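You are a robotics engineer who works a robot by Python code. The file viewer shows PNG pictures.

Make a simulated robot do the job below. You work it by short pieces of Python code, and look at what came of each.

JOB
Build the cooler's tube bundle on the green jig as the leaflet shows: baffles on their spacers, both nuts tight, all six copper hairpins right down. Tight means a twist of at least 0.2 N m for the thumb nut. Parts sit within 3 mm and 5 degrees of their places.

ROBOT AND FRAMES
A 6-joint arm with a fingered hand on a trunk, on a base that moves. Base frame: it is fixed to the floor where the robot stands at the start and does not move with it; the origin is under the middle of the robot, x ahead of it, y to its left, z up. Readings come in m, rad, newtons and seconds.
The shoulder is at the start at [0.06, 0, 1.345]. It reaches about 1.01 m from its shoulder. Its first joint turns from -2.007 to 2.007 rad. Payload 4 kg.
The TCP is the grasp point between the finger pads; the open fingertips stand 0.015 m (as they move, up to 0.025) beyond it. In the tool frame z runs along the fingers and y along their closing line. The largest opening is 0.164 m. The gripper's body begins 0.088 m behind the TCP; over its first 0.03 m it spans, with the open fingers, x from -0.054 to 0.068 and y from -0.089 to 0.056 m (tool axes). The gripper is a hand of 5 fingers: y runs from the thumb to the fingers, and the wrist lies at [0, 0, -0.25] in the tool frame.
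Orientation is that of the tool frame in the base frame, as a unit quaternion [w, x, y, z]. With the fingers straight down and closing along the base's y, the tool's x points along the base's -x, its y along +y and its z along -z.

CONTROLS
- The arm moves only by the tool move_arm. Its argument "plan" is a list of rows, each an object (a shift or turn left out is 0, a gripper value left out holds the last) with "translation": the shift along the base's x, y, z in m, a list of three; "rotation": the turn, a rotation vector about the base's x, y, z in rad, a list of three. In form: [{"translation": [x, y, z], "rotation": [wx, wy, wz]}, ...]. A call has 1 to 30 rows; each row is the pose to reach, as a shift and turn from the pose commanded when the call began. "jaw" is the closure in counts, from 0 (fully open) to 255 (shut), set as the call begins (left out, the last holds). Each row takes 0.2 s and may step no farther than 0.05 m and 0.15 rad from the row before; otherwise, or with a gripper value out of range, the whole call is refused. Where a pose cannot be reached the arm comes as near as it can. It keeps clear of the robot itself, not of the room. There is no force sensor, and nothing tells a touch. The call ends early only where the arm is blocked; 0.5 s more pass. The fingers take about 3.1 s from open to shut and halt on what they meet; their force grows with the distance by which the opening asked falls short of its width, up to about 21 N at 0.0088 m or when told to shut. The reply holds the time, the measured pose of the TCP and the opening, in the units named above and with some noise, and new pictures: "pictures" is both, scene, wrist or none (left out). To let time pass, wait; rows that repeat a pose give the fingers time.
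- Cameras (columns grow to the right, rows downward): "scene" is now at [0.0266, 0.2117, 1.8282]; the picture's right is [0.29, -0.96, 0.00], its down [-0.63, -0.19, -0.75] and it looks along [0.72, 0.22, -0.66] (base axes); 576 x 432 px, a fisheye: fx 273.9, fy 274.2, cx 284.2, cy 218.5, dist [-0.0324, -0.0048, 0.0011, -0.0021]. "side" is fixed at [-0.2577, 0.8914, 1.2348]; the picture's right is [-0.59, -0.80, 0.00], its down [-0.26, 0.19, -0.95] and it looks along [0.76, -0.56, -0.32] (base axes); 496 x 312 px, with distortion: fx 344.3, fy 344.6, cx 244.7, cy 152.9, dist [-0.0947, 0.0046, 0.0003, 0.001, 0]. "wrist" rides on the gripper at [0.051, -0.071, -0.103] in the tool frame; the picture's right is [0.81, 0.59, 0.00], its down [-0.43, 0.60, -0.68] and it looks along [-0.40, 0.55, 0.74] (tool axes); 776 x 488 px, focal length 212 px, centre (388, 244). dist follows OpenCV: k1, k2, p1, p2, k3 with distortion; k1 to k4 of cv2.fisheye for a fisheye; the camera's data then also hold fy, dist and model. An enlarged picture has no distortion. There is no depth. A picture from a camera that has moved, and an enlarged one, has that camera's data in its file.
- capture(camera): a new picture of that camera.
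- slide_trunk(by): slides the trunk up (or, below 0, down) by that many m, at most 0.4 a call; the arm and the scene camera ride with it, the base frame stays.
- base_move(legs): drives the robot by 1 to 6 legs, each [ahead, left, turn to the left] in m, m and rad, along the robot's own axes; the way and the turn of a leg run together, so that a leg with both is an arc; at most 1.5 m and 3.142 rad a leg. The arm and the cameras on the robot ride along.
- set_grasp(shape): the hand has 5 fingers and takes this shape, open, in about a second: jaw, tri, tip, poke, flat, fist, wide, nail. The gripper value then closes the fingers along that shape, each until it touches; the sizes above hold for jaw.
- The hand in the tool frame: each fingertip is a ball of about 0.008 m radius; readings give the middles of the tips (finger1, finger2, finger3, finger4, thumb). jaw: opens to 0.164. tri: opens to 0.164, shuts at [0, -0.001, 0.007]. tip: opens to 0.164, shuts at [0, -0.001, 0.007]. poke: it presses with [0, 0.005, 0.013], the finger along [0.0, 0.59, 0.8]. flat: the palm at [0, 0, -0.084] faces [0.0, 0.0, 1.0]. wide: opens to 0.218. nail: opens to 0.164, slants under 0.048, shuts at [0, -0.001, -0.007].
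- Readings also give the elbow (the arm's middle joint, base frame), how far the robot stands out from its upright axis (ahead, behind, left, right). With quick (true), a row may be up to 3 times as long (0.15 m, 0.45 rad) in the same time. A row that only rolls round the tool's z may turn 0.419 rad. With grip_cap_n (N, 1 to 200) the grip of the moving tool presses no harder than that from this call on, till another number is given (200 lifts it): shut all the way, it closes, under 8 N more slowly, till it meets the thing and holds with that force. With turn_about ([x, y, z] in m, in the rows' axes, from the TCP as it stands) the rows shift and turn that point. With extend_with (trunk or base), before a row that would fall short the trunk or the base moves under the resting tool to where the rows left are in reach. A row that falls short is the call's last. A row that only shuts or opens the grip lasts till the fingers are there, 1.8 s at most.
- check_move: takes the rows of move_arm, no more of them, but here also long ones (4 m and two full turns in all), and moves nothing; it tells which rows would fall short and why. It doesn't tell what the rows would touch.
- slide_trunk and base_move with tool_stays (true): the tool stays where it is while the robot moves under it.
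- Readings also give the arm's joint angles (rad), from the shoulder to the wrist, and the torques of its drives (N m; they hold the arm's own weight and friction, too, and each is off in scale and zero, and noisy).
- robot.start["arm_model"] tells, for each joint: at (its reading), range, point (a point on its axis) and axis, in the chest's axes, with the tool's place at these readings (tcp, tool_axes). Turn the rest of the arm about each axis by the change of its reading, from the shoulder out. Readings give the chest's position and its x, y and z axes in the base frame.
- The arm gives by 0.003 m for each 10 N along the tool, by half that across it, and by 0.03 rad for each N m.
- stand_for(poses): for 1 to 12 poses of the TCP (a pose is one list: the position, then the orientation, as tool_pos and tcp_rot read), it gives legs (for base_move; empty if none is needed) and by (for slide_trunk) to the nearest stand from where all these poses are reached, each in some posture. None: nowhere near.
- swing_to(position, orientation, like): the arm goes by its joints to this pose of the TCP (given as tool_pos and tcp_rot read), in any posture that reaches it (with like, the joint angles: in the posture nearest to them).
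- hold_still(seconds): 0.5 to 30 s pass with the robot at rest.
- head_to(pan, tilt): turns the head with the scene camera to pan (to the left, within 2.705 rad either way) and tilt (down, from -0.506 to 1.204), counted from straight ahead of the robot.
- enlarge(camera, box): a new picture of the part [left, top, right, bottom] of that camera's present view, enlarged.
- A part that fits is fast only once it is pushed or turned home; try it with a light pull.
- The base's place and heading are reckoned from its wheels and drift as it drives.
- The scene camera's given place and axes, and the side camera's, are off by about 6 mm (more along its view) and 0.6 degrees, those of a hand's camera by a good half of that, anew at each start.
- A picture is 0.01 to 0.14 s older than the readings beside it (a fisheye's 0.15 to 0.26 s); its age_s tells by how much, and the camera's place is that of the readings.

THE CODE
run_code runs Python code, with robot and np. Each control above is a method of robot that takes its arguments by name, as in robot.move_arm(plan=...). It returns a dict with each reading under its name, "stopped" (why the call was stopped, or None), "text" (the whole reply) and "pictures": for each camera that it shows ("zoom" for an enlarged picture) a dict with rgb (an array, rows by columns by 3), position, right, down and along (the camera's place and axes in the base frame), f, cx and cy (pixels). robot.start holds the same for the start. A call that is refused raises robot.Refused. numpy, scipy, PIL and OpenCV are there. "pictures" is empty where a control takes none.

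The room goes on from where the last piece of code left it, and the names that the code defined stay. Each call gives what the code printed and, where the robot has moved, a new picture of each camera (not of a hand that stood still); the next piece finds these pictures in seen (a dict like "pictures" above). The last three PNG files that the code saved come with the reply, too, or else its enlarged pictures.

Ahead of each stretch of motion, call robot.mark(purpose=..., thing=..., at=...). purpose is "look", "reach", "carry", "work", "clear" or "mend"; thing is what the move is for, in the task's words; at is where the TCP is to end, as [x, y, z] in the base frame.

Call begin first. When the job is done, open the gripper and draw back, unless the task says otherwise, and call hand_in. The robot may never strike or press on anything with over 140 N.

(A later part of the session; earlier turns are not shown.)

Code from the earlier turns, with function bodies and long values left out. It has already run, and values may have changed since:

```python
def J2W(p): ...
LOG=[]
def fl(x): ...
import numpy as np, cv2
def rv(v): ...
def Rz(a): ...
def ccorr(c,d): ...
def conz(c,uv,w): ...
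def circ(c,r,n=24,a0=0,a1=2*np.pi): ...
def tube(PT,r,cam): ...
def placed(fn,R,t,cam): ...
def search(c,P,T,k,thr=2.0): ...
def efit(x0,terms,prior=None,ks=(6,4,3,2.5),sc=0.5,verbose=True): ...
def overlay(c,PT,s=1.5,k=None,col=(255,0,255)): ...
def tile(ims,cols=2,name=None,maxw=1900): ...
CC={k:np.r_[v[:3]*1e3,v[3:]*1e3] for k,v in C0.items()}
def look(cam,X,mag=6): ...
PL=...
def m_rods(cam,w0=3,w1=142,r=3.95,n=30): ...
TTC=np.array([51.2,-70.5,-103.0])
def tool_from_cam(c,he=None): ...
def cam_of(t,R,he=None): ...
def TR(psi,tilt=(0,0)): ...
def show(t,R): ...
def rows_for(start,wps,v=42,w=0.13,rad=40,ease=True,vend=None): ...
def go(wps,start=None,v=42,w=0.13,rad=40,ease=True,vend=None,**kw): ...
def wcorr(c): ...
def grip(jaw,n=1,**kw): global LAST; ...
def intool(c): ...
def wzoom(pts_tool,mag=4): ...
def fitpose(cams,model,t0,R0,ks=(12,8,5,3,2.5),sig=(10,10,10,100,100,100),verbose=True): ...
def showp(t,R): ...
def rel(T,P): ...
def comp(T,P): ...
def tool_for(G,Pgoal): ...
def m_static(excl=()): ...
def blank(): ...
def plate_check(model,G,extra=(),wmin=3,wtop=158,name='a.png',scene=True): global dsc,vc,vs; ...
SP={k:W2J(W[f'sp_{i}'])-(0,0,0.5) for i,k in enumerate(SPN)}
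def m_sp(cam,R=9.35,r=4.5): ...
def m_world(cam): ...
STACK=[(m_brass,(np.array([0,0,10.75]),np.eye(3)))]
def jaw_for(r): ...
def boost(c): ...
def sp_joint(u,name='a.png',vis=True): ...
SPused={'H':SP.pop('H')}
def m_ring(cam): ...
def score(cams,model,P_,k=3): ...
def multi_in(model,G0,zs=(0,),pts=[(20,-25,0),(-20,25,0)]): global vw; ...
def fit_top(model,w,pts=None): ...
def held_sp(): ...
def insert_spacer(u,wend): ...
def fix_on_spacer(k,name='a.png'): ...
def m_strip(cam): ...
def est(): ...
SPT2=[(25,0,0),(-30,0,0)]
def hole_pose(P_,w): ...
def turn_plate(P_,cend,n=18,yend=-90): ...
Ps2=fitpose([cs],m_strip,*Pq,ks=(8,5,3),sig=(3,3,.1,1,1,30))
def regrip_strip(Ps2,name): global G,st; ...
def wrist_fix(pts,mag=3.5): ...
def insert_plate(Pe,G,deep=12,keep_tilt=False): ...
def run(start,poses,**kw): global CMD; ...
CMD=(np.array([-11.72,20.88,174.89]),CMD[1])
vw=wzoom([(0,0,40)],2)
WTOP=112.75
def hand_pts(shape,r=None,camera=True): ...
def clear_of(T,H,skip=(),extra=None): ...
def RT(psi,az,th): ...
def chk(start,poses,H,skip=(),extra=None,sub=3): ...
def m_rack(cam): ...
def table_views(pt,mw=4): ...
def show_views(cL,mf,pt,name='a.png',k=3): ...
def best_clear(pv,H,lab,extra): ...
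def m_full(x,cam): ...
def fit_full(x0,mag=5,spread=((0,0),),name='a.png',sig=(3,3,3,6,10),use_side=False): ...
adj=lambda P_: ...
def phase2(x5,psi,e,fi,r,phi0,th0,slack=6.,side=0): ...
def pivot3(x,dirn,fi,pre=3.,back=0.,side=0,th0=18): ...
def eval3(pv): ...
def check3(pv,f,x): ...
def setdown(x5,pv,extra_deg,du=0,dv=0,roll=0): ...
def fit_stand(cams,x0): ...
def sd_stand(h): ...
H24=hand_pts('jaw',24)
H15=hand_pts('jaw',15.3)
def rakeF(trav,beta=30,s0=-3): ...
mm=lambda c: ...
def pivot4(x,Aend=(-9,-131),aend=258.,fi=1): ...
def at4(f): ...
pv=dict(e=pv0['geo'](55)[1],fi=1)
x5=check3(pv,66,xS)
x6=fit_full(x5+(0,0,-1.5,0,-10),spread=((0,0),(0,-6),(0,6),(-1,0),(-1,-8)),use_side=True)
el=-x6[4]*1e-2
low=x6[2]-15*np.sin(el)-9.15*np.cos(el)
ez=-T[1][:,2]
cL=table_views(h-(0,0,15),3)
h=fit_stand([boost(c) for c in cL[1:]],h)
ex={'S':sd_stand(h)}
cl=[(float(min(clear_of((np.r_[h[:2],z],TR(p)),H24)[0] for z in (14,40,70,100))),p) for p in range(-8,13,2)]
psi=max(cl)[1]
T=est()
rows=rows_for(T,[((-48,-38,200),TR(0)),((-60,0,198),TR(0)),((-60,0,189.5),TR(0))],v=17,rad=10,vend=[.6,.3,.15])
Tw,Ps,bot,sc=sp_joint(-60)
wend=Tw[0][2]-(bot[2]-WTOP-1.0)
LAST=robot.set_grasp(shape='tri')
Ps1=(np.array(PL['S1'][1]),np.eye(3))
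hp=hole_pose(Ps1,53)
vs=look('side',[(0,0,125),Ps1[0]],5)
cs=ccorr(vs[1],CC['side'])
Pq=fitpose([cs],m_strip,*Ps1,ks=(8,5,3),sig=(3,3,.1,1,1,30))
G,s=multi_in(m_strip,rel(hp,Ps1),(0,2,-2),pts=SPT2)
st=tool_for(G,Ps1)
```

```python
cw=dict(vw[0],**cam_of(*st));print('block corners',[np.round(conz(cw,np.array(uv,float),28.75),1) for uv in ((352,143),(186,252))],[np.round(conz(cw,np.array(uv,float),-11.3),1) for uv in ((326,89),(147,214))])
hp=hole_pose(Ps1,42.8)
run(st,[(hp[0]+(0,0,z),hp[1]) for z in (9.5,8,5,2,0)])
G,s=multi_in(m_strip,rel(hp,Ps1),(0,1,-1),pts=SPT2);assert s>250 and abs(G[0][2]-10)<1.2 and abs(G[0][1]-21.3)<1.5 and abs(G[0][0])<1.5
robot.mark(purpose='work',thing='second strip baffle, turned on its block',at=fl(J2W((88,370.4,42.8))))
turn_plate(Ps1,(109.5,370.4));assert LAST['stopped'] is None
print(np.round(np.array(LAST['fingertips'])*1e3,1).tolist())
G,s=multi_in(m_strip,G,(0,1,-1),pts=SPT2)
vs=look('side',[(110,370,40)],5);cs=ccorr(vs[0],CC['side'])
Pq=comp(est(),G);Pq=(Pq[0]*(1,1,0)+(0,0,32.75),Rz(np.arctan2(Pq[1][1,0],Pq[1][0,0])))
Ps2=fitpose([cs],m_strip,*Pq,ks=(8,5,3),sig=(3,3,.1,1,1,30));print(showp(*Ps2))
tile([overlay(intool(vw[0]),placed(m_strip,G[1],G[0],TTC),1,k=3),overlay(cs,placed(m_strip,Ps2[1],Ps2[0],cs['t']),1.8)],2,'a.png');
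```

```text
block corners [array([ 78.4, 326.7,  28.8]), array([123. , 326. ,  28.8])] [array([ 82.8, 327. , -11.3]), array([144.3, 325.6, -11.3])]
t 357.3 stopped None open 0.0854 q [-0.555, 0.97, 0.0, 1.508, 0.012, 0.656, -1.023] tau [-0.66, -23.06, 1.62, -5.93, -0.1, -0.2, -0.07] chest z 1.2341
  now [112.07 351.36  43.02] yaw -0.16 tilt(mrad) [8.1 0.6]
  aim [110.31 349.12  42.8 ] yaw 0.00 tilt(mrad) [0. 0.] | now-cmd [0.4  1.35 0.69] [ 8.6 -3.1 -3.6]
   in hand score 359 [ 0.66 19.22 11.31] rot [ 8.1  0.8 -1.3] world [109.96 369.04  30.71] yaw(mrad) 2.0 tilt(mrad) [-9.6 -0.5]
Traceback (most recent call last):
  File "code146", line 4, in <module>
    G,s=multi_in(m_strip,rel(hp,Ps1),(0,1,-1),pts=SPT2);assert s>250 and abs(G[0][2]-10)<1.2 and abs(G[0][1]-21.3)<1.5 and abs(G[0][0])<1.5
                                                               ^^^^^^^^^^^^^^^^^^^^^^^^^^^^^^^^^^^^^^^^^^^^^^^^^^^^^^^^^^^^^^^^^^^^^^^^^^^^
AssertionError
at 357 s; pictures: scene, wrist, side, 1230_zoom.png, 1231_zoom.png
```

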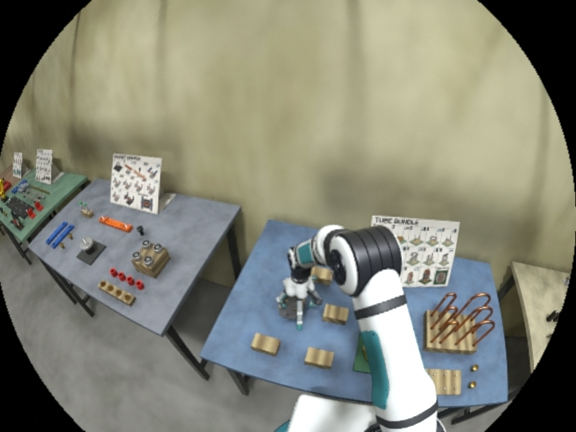

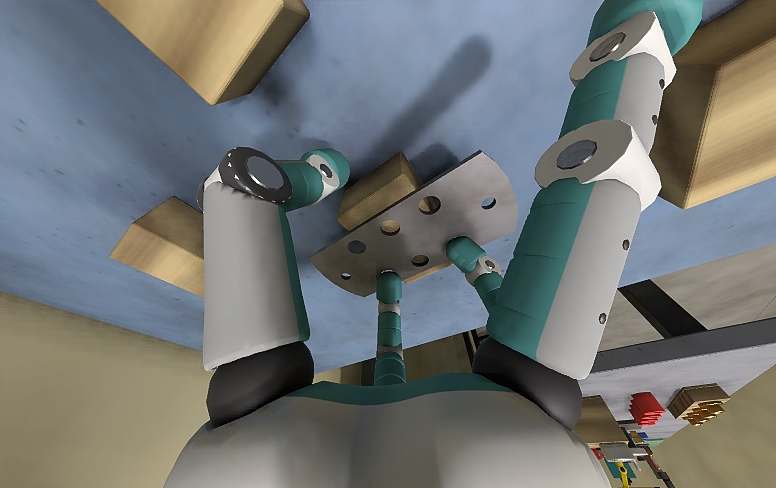

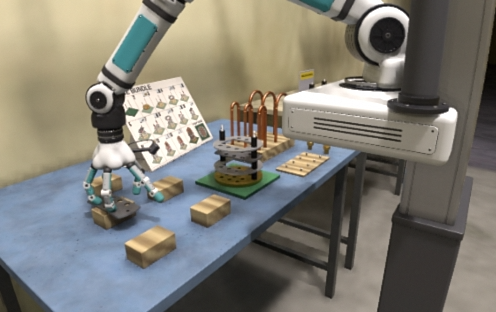

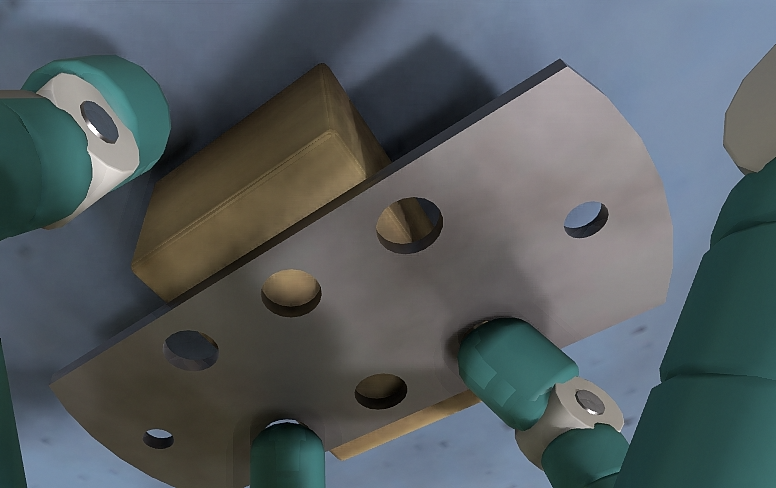

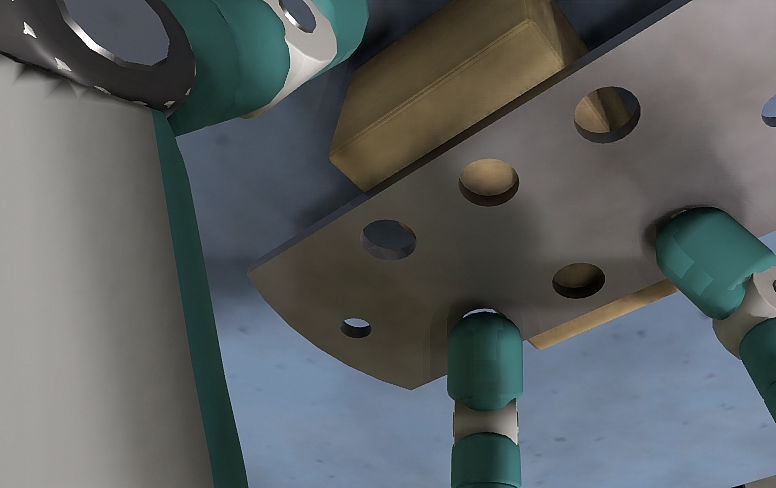

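```python
import linecache, inspect
ks=sorted([k for k in linecache.cache if k.startswith('code')], key=lambda s:int(''.join(c for c in s if c.isdigit()) or 0))
print(ks[-5:])
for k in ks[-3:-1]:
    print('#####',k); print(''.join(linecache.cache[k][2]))
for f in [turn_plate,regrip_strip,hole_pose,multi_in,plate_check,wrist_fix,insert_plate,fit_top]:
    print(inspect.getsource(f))
blank()
```

```text
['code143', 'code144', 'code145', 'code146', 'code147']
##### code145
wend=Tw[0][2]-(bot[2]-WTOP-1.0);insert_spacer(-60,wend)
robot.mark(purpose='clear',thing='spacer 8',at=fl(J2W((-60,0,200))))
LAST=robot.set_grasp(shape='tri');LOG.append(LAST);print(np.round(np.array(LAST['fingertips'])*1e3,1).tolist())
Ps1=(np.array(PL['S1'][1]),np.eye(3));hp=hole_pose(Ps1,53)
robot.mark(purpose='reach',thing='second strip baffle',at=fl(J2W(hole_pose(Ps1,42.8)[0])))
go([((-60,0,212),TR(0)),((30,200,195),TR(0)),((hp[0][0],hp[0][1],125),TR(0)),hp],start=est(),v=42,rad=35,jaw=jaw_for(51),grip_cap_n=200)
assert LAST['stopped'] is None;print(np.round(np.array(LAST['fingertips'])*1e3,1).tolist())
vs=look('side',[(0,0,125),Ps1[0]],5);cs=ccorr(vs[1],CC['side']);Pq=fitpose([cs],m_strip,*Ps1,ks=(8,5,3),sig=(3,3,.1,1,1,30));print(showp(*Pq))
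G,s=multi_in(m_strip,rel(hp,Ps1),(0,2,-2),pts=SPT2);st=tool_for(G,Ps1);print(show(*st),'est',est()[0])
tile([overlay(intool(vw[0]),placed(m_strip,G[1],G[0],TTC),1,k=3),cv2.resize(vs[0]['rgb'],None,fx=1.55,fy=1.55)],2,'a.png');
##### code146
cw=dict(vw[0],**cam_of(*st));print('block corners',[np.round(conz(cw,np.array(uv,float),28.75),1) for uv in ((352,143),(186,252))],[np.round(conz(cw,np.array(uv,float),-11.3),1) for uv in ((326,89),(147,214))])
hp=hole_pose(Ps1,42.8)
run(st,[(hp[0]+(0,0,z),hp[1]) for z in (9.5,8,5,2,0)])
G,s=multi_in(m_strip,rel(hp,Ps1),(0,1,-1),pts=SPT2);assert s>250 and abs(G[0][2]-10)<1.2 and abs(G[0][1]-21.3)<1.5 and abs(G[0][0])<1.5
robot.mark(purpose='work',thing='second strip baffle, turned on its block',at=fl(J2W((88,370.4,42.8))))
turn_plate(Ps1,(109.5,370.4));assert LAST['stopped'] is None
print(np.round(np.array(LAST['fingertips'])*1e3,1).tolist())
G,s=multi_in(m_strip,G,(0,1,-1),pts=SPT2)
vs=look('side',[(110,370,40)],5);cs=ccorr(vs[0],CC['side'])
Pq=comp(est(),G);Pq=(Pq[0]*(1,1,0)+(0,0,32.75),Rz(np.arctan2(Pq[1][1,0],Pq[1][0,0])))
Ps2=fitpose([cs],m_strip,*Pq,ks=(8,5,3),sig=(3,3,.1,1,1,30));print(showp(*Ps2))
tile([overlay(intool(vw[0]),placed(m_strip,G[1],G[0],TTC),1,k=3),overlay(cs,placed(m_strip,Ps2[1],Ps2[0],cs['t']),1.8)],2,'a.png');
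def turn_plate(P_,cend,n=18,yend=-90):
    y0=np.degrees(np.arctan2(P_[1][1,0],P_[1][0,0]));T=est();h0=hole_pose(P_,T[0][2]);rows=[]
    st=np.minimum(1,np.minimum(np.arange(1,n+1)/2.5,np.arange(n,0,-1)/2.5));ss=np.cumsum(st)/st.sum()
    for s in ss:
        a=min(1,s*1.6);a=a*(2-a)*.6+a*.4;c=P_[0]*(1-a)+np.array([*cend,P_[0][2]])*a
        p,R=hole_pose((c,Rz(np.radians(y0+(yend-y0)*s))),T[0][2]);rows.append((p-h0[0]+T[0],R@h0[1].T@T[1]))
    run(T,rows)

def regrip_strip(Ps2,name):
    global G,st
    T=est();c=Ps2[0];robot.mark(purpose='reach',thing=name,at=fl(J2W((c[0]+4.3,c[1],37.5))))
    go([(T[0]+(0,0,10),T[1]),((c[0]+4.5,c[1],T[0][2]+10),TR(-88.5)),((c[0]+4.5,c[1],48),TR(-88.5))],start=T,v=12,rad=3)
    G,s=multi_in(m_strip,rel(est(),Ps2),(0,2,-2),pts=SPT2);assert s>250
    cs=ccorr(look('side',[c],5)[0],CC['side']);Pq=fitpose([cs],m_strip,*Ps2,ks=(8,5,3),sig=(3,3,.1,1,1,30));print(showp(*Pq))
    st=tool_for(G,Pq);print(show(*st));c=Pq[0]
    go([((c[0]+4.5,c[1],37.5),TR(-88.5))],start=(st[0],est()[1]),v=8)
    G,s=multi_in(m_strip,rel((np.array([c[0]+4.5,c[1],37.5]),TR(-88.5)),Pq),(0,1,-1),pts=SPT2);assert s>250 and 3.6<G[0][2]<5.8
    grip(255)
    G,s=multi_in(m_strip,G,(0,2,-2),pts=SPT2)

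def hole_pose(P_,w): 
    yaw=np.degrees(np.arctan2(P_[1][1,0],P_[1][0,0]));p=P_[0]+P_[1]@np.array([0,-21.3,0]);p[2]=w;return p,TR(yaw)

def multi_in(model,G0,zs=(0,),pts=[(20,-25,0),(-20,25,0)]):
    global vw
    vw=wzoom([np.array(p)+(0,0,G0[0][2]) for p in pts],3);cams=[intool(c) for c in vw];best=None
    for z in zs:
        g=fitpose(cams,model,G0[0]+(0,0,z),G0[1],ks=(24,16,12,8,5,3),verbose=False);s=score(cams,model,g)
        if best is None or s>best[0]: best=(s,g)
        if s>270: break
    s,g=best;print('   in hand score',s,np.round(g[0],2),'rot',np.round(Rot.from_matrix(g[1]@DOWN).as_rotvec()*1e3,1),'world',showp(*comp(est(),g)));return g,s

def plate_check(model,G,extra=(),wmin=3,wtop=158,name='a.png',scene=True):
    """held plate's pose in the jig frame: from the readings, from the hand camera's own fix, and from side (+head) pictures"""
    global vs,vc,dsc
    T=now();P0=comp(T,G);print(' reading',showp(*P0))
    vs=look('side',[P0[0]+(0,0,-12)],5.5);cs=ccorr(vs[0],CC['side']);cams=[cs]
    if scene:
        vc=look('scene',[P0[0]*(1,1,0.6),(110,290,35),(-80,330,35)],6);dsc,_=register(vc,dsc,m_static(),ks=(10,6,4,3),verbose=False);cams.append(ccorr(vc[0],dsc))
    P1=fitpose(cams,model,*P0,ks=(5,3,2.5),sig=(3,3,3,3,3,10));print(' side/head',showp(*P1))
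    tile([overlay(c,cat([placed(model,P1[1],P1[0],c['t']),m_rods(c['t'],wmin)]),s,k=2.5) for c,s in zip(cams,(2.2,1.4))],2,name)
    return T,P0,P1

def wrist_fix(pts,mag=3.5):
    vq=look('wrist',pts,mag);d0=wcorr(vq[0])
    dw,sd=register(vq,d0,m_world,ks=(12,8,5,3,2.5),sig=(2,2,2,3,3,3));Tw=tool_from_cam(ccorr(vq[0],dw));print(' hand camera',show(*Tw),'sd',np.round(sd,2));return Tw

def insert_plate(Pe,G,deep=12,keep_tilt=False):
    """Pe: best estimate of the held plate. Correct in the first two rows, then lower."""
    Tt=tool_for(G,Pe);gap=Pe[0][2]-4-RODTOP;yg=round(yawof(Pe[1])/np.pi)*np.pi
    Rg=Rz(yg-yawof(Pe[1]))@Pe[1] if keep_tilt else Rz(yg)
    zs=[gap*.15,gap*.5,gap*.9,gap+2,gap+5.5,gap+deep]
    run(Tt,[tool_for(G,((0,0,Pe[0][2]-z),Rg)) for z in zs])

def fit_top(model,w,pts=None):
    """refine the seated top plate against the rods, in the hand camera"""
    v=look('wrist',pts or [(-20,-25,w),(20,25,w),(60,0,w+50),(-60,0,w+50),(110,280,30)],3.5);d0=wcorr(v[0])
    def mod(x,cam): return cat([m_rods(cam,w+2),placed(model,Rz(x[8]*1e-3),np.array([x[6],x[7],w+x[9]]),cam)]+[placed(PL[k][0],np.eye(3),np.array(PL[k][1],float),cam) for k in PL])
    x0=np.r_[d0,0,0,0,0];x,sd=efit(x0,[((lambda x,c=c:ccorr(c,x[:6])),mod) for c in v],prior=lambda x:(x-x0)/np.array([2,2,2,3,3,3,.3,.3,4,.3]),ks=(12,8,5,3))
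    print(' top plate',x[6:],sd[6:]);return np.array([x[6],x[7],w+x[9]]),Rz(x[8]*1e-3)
at 357 s; pictures: z.png
```

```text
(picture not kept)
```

```python
robot.mark(purpose='work',thing='second strip baffle, turned on its block',at=fl(J2W((88,370.4,42.8))))
turn_plate(Ps1,(109.5,370.4));assert LAST['stopped'] is None
print(np.round(np.array(LAST['fingertips'])*1e3,1).tolist())
G,s=multi_in(m_strip,G,(0,1,-1),pts=SPT2)
vs=look('side',[(110,370,40)],5);cs=ccorr(vs[0],CC['side'])
Pq=comp(est(),G);Pq=(Pq[0]*(1,1,0)+(0,0,32.75),Rz(np.arctan2(Pq[1][1,0],Pq[1][0,0])))
Ps2=fitpose([cs],m_strip,*Pq,ks=(8,5,3),sig=(3,3,.1,1,1,30));print(showp(*Ps2))
tile([overlay(intool(vw[0]),placed(m_strip,G[1],G[0],TTC),1,k=3),overlay(cs,placed(m_strip,Ps2[1],Ps2[0],cs['t']),1.8)],2,'a.png');
import re
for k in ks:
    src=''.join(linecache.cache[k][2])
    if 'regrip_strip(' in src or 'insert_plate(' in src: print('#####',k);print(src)
```

```text
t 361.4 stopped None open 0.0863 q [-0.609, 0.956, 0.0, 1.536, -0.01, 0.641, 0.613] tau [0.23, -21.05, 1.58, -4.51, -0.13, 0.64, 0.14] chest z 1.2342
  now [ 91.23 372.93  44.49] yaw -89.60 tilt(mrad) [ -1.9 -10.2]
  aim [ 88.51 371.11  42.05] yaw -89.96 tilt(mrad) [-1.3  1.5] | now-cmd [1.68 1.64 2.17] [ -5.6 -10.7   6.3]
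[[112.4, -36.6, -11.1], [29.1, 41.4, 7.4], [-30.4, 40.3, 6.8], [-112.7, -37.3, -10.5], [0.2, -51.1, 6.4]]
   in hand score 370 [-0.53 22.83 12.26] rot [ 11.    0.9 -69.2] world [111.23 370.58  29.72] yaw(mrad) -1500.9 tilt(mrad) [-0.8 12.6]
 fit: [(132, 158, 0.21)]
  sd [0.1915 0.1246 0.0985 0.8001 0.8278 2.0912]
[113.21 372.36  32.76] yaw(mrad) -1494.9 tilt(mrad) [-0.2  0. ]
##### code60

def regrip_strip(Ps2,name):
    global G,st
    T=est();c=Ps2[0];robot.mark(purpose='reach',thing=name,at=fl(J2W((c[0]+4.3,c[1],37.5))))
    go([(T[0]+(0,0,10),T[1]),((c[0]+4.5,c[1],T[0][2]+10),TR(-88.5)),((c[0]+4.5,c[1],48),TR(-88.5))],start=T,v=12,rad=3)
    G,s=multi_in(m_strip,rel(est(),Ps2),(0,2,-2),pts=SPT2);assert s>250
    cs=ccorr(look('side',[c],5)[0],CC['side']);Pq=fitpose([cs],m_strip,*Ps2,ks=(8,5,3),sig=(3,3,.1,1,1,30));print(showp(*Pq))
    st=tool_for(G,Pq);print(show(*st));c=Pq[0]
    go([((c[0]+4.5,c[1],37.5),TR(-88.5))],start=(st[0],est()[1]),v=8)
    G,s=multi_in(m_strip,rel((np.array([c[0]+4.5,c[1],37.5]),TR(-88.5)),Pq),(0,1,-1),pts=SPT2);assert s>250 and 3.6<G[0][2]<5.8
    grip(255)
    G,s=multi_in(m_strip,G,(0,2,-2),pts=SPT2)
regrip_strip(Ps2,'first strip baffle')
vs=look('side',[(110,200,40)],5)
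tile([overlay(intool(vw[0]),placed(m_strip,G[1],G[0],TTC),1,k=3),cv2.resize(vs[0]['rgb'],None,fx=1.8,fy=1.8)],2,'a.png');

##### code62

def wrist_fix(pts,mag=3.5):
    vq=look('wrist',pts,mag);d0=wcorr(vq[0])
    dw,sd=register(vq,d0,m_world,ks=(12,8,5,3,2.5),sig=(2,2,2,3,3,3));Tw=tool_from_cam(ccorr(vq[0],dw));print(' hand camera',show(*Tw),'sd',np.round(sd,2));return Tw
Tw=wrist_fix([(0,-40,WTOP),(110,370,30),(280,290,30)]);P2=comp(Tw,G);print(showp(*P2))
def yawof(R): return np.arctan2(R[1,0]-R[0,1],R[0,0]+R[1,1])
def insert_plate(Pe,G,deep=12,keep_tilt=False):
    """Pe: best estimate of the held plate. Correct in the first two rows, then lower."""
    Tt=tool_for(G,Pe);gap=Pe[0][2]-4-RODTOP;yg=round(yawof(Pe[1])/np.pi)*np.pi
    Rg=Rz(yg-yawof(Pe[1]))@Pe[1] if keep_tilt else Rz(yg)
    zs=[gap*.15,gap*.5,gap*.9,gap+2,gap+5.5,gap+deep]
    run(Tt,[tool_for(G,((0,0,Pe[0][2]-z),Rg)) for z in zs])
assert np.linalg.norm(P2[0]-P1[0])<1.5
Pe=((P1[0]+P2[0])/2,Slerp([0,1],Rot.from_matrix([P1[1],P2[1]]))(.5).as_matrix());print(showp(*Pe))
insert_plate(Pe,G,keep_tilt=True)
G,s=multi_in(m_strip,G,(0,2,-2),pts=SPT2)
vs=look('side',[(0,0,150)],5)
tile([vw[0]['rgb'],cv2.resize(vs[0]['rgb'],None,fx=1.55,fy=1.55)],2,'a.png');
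at 361 s; pictures: scene, wrist, side, a.png
```

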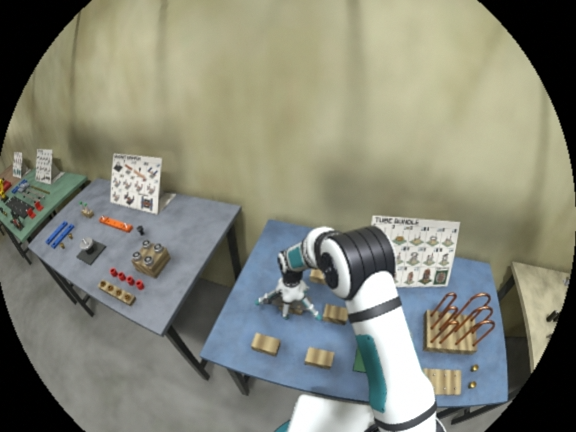

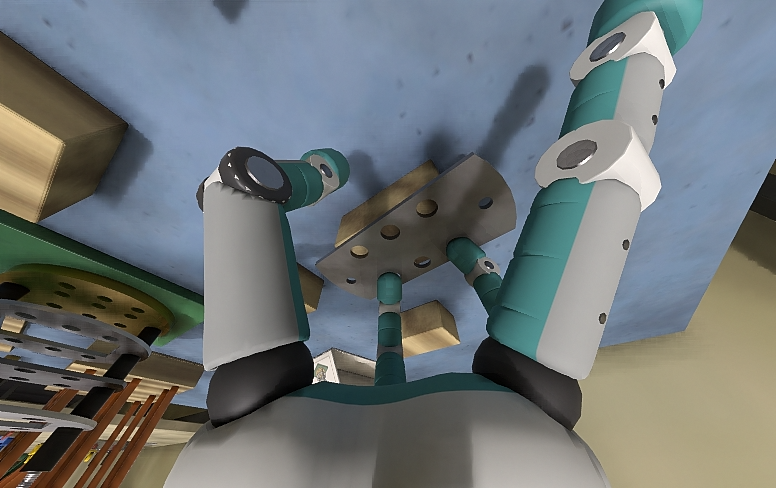

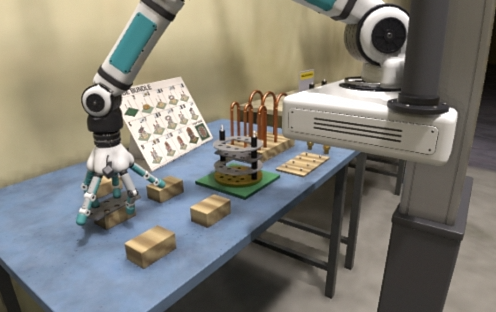

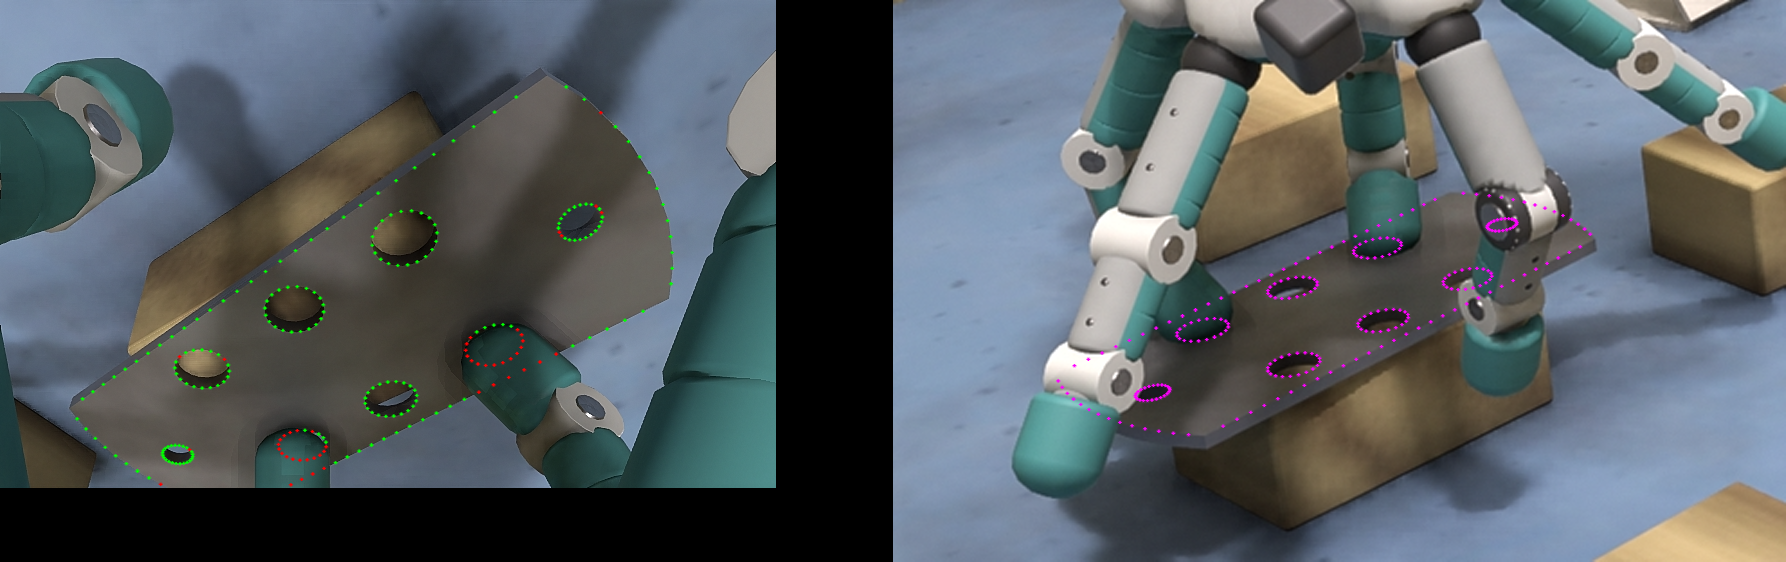

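```python
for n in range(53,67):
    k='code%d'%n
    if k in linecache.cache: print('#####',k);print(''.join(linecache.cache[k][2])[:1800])
print(PL)
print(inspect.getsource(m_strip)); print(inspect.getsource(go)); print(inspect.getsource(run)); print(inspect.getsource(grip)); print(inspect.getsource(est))
blank()
```

```text
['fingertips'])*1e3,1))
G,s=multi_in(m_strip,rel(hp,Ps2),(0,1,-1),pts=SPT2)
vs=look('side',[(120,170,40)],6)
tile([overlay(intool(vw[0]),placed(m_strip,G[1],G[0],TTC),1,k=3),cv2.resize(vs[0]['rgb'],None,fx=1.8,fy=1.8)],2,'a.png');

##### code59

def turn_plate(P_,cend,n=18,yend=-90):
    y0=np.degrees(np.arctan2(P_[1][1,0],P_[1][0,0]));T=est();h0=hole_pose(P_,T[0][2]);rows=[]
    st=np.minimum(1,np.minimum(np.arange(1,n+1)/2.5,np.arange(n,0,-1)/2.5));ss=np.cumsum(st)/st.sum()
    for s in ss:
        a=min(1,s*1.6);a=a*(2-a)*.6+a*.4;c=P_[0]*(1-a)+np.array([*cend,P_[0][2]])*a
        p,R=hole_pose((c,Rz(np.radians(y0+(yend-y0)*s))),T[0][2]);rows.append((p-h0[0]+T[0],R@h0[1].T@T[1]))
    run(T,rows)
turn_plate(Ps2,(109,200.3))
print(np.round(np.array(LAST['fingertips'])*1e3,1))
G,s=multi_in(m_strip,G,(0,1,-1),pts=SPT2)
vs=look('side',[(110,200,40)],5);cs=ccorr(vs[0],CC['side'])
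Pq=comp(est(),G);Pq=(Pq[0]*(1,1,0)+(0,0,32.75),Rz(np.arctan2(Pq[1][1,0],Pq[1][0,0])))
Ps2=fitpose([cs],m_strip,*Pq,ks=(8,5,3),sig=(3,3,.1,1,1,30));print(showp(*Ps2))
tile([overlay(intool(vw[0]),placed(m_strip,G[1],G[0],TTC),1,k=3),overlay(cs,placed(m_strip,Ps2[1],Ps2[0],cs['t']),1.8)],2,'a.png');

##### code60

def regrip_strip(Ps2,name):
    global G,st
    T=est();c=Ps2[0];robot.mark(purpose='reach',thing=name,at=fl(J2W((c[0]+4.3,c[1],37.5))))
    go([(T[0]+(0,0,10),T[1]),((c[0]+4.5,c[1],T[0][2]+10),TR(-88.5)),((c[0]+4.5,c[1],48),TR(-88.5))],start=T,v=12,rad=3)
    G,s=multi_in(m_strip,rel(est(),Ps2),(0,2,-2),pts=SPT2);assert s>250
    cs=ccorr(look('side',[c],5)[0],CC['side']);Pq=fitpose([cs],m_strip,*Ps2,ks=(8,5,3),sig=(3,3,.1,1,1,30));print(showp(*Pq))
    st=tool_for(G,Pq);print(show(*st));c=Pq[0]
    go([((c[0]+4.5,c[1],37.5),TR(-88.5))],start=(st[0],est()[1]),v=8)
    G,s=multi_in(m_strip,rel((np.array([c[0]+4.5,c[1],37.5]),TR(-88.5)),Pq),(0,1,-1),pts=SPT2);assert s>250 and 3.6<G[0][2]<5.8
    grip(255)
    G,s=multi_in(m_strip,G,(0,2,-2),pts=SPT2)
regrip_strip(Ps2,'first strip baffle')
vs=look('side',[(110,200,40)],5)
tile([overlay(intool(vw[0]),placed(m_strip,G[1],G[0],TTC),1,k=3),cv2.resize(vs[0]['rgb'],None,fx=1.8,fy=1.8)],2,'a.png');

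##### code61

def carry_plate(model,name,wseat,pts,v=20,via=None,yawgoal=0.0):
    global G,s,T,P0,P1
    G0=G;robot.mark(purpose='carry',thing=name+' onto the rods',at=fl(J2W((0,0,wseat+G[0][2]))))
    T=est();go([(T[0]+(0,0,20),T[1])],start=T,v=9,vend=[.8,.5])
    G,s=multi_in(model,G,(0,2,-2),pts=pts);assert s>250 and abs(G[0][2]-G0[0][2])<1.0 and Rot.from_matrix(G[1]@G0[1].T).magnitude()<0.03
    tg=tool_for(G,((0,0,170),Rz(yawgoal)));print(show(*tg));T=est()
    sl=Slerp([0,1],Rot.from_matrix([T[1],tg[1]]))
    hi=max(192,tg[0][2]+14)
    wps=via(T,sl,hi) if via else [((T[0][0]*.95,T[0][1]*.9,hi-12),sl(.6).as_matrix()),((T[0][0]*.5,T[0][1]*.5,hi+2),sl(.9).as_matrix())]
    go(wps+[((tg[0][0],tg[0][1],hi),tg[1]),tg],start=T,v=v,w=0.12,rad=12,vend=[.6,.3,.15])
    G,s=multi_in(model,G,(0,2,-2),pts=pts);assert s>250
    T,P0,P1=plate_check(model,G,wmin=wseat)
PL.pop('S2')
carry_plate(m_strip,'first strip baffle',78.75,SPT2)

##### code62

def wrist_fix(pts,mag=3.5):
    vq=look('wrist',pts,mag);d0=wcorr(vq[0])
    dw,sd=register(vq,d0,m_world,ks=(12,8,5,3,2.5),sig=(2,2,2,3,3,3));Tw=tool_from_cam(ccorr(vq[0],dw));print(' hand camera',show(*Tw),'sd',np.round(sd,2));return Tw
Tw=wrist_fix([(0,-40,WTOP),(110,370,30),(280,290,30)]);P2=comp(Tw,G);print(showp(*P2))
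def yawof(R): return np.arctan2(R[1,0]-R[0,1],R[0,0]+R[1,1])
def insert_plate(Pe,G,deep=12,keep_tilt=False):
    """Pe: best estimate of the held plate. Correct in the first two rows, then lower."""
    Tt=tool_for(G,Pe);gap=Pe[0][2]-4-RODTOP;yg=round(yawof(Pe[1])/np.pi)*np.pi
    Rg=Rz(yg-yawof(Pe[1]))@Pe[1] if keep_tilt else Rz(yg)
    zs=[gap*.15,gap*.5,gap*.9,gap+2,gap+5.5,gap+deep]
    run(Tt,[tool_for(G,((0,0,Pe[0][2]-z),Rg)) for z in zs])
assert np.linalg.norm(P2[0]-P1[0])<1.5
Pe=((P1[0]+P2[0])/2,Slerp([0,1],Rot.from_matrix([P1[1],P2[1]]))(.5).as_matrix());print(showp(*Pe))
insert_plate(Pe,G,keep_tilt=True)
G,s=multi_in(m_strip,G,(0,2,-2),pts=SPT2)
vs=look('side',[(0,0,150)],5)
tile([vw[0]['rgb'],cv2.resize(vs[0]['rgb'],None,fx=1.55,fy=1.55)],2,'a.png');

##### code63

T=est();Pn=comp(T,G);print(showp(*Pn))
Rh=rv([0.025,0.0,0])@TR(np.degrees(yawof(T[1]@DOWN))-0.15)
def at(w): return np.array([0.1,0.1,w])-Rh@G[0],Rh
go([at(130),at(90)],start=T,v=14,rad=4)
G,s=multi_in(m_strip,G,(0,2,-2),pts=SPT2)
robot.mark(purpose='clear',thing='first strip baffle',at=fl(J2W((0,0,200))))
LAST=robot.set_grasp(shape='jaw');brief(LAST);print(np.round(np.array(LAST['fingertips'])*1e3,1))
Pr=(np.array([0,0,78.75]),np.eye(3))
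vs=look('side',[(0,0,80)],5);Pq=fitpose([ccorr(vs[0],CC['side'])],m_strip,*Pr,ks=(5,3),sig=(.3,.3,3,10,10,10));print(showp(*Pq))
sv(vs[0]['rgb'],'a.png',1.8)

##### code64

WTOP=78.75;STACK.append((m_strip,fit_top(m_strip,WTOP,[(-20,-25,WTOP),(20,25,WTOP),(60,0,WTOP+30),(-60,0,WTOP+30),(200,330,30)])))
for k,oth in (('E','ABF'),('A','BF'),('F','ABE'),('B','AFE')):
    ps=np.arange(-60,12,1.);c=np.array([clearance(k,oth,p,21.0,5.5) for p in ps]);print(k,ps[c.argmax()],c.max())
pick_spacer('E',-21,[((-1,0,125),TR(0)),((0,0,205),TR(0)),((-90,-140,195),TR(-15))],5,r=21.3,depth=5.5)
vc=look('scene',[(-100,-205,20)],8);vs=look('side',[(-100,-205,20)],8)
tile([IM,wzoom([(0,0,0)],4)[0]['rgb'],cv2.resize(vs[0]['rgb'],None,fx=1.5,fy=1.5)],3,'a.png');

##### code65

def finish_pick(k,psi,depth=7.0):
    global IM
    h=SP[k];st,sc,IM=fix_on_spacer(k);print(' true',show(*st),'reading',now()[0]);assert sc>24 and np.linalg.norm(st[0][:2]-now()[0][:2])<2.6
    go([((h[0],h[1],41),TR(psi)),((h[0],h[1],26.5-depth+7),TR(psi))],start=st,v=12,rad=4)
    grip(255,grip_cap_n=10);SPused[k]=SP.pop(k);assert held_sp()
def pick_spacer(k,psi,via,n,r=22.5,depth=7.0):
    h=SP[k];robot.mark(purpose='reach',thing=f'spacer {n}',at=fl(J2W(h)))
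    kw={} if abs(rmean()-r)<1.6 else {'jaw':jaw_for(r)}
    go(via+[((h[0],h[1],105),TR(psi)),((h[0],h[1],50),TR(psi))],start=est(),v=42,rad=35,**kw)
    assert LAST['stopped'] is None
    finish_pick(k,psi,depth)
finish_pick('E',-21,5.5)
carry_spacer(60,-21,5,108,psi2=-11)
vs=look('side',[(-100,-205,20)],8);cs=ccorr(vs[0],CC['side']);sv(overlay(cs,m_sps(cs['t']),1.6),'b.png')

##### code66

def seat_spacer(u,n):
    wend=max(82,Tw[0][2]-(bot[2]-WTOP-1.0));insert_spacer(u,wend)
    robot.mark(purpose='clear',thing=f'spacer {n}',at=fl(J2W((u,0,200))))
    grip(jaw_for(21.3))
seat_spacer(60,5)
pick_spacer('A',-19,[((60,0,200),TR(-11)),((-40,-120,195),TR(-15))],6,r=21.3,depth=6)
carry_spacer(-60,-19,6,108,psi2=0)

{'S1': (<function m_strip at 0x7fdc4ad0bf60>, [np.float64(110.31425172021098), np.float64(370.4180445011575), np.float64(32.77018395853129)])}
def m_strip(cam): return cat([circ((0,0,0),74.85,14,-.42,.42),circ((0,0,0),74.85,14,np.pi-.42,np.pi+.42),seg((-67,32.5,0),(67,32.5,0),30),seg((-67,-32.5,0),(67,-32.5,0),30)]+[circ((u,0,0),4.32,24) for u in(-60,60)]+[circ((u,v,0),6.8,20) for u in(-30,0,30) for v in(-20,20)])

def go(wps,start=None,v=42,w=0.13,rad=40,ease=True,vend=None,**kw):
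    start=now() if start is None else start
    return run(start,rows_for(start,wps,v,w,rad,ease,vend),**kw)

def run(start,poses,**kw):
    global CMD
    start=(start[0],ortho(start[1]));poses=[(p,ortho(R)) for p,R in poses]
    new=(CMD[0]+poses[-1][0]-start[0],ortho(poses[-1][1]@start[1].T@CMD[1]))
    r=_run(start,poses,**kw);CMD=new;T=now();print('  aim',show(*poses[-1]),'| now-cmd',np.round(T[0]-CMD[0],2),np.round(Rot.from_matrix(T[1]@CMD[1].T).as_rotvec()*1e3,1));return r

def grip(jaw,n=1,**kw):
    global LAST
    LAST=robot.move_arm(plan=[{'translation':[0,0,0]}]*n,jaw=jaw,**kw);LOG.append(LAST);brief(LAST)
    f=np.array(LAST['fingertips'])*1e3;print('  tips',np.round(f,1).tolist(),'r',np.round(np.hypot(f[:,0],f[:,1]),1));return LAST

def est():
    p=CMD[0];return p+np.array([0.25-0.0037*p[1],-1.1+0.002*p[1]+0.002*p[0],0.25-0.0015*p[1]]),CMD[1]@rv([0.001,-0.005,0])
at 361 s; pictures: z.png
```

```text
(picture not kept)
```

```python
T=est();c=Ps2[0];robot.mark(purpose='reach',thing='second strip baffle',at=fl(J2W((c[0]+4.5,c[1],36.3))))
psi=-87.5
go([(T[0]+(0,0,11),T[1]),((c[0]+4.5,c[1],T[0][2]+11),TR(psi)),((c[0]+4.5,c[1],48),TR(psi))],start=T,v=12,rad=3)
G,s=multi_in(m_strip,rel(est(),Ps2),(0,2,-2),pts=SPT2);assert s>250
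cs=ccorr(look('side',[c],5)[0],CC['side']);Pq=fitpose([cs],m_strip,*Ps2,ks=(8,5,3),sig=(3,3,.1,1,1,30));print(showp(*Pq))
st=tool_for(G,Pq);print(show(*st));print(np.round(np.array(LAST['fingertips'])*1e3,1).tolist())
tile([overlay(intool(vw[0]),placed(m_strip,G[1],G[0],TTC),1,k=3),overlay(cs,placed(m_strip,Pq[1],Pq[0],cs['t']),1.8)],2,'a.png');
```

```text
t 363.2 stopped None open 0.0863 q [-0.581, 1.0, 0.0, 1.433, 0.003, 0.71, 0.538] tau [0.1, -26.0, 1.66, -7.33, -0.18, -0.02, -0.07] chest z 1.2342
  now [118.06 372.08  46.63] yaw -87.63 tilt(mrad) [-3.   3.9]
  aim [117.71 372.36  48.  ] yaw -87.50 tilt(mrad) [0. 0.] | now-cmd [-0.77 -0.46 -1.68] [-8.   4.7 -2.3]
   in hand score 437 [-0.09 -5.58 14.44] rot [-3.7  1.3 10.4] world [112.13 372.09  33.56] yaw(mrad) -1537.6 tilt(mrad) [ 1.5 -3.6]
 fit: [(205, 222, 0.15)]
  sd [0.1847 0.1126 0.0971 0.6323 0.7486 1.5997]
[111.54 371.64  32.76] yaw(mrad) -1538.9 tilt(mrad) [-0.6 -0.2]
[117.16 371.99  47.18] yaw -87.57 tilt(mrad) [-2.1  3.5]
[[112.4, -36.6, -11.1], [30.3, 41.1, 7.3], [-30.4, 41.4, 7.4], [-112.7, -37.3, -10.5], [0.2, -51.1, 6.4]]
at 363 s; pictures: scene, wrist, side, a.png
```

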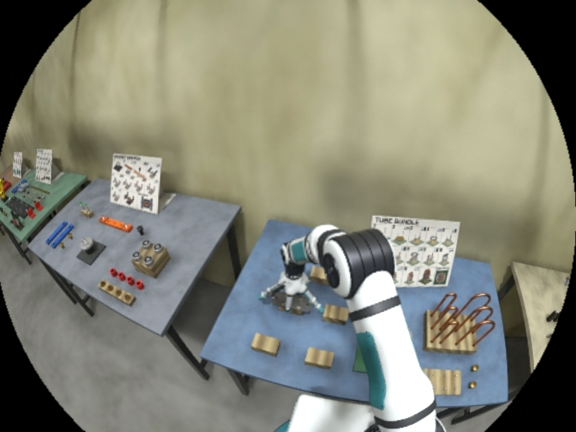

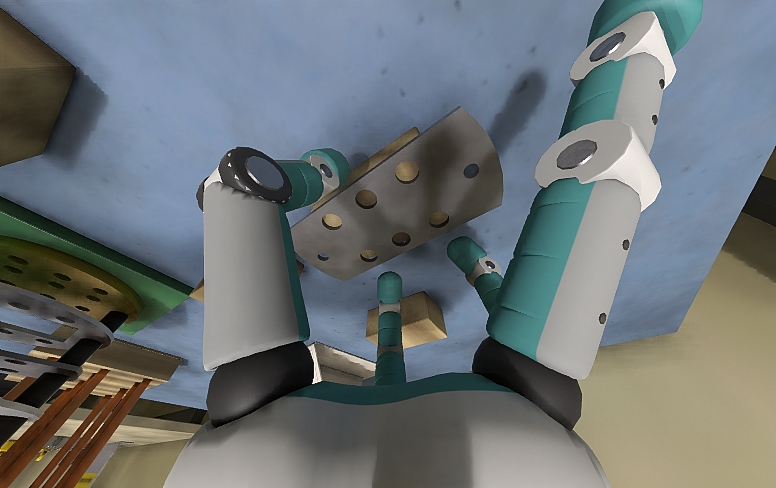

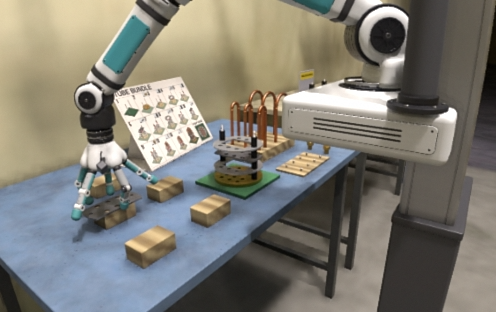

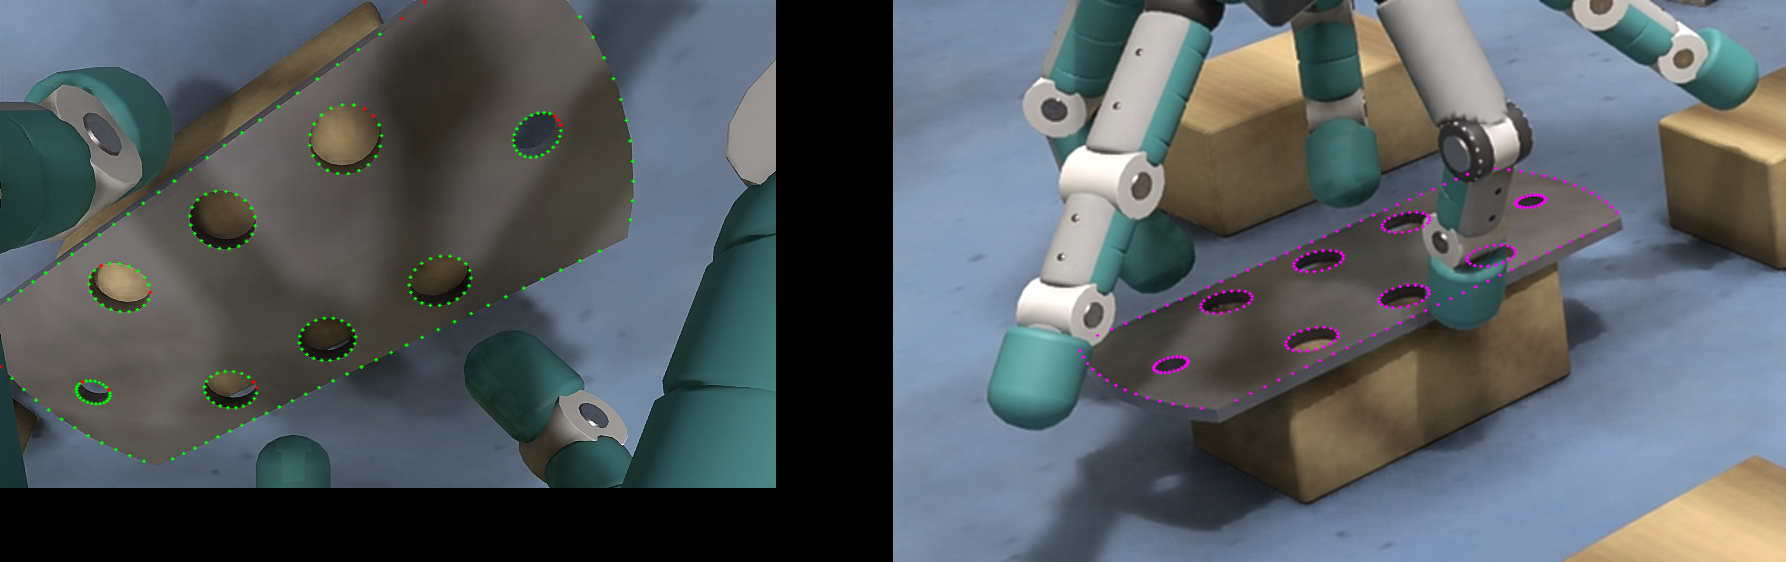

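```python
c=Pq[0];tg=(np.array([c[0]+4.5,c[1],36.4]),rv([0,-0.008,0])@TR(-88.2))
go([tg],start=st,v=8)
G,s=multi_in(m_strip,rel(tg,Pq),(0,1,-1),pts=SPT2);print('true',show(*tool_for(G,Pq)))
zt=(G[0]+G[1]@np.array([0,-32.5,0]));zf=(G[0]+G[1]@np.array([0,32.5,0]));print(zt,zf)
assert s>250 and 2.6<G[0][2]<4.4
grip(255,grip_cap_n=200)
G,s=multi_in(m_strip,G,(0,2,-2),pts=SPT2)
print((G[0]+G[1]@np.array([0,-32.5,0])),(G[0]+G[1]@np.array([0,32.5,0])))
PL.pop('S1')
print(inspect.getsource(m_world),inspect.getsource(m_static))
vs=look('side',[(110,370,40)],5)
tile([overlay(intool(vw[0]),placed(m_strip,G[1],G[0],TTC),1,k=3),cv2.resize(vs[0]['rgb'],None,fx=1.8,fy=1.8)],2,'a.png');
```

```text
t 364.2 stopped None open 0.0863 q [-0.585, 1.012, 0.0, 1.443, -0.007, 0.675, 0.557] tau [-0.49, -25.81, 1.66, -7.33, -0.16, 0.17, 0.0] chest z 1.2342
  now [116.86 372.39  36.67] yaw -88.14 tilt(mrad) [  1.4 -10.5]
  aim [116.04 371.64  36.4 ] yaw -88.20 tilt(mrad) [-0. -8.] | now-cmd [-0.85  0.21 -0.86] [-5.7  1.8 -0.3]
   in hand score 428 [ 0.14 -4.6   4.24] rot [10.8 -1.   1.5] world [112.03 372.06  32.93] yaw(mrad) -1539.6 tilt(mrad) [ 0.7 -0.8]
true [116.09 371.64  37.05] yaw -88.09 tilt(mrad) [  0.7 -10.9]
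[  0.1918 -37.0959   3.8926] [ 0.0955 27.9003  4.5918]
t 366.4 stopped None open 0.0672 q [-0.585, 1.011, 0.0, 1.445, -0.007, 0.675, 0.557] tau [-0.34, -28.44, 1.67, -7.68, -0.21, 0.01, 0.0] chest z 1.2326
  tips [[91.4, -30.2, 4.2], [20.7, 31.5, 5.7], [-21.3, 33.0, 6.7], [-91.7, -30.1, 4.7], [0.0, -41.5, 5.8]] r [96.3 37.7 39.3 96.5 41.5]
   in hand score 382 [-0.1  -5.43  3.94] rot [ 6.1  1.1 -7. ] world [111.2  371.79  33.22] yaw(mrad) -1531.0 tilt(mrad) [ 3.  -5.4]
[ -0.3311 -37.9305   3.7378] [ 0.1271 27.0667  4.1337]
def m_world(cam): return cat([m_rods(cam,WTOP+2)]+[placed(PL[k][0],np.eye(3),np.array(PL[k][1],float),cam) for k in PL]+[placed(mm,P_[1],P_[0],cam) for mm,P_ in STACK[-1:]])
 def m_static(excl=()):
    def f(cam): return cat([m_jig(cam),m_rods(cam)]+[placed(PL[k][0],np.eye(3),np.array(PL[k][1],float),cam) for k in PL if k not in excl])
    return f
at 366 s; pictures: scene, wrist, side, a.png
```

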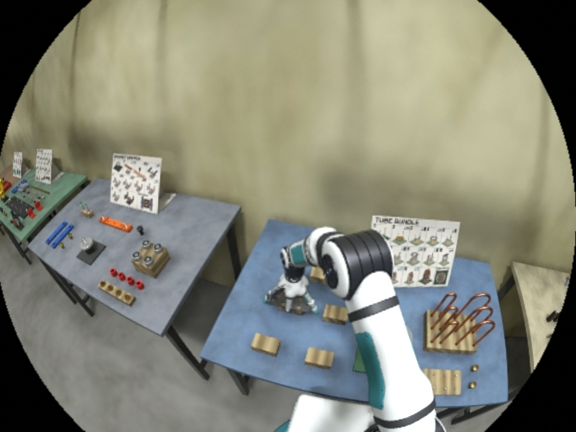

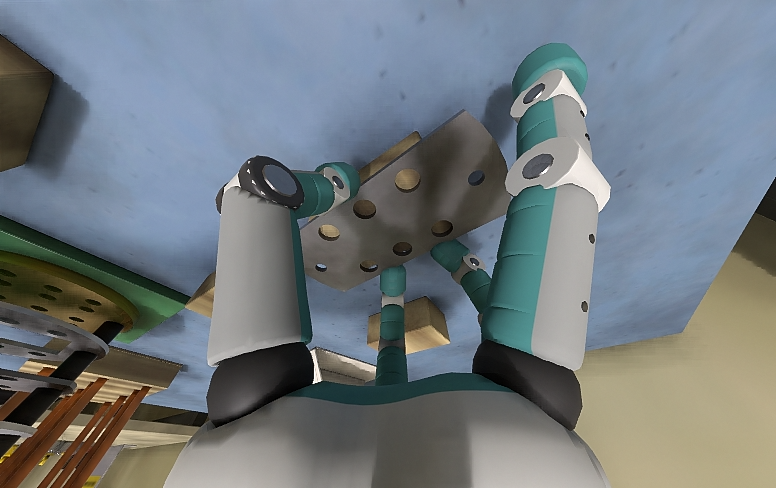

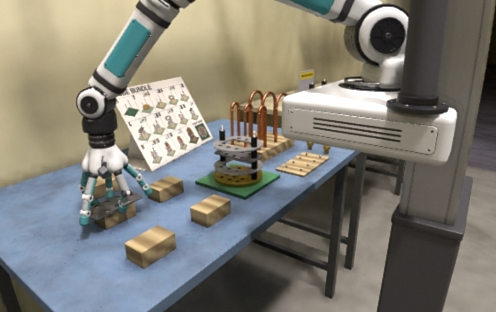

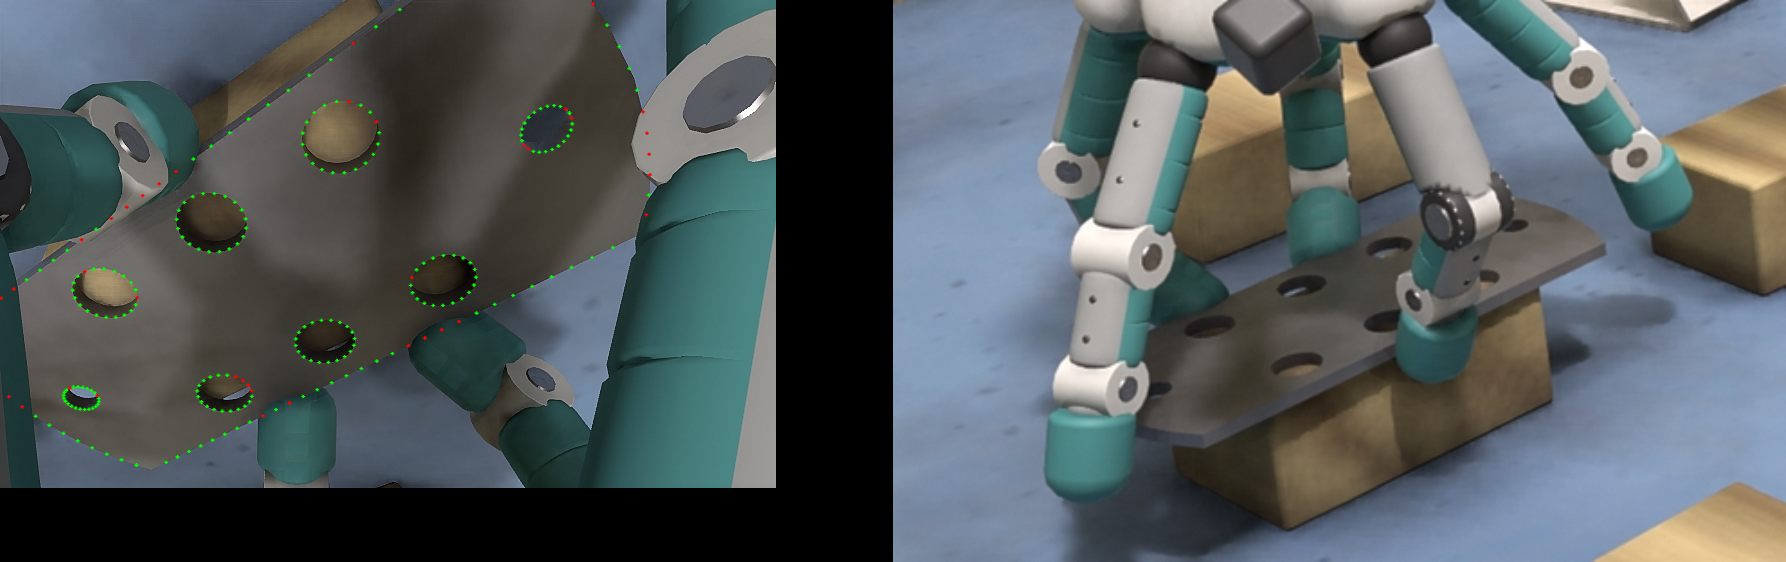

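```python
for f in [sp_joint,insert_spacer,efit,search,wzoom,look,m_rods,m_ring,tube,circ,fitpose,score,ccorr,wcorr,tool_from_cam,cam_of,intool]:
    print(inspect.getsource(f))
print(STACK[-1][1],CC)
blank()
```

```text
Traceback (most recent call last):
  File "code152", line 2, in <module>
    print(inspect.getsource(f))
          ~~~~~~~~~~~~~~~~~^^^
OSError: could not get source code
at 366 s; pictures: none, as the robot has not moved
```

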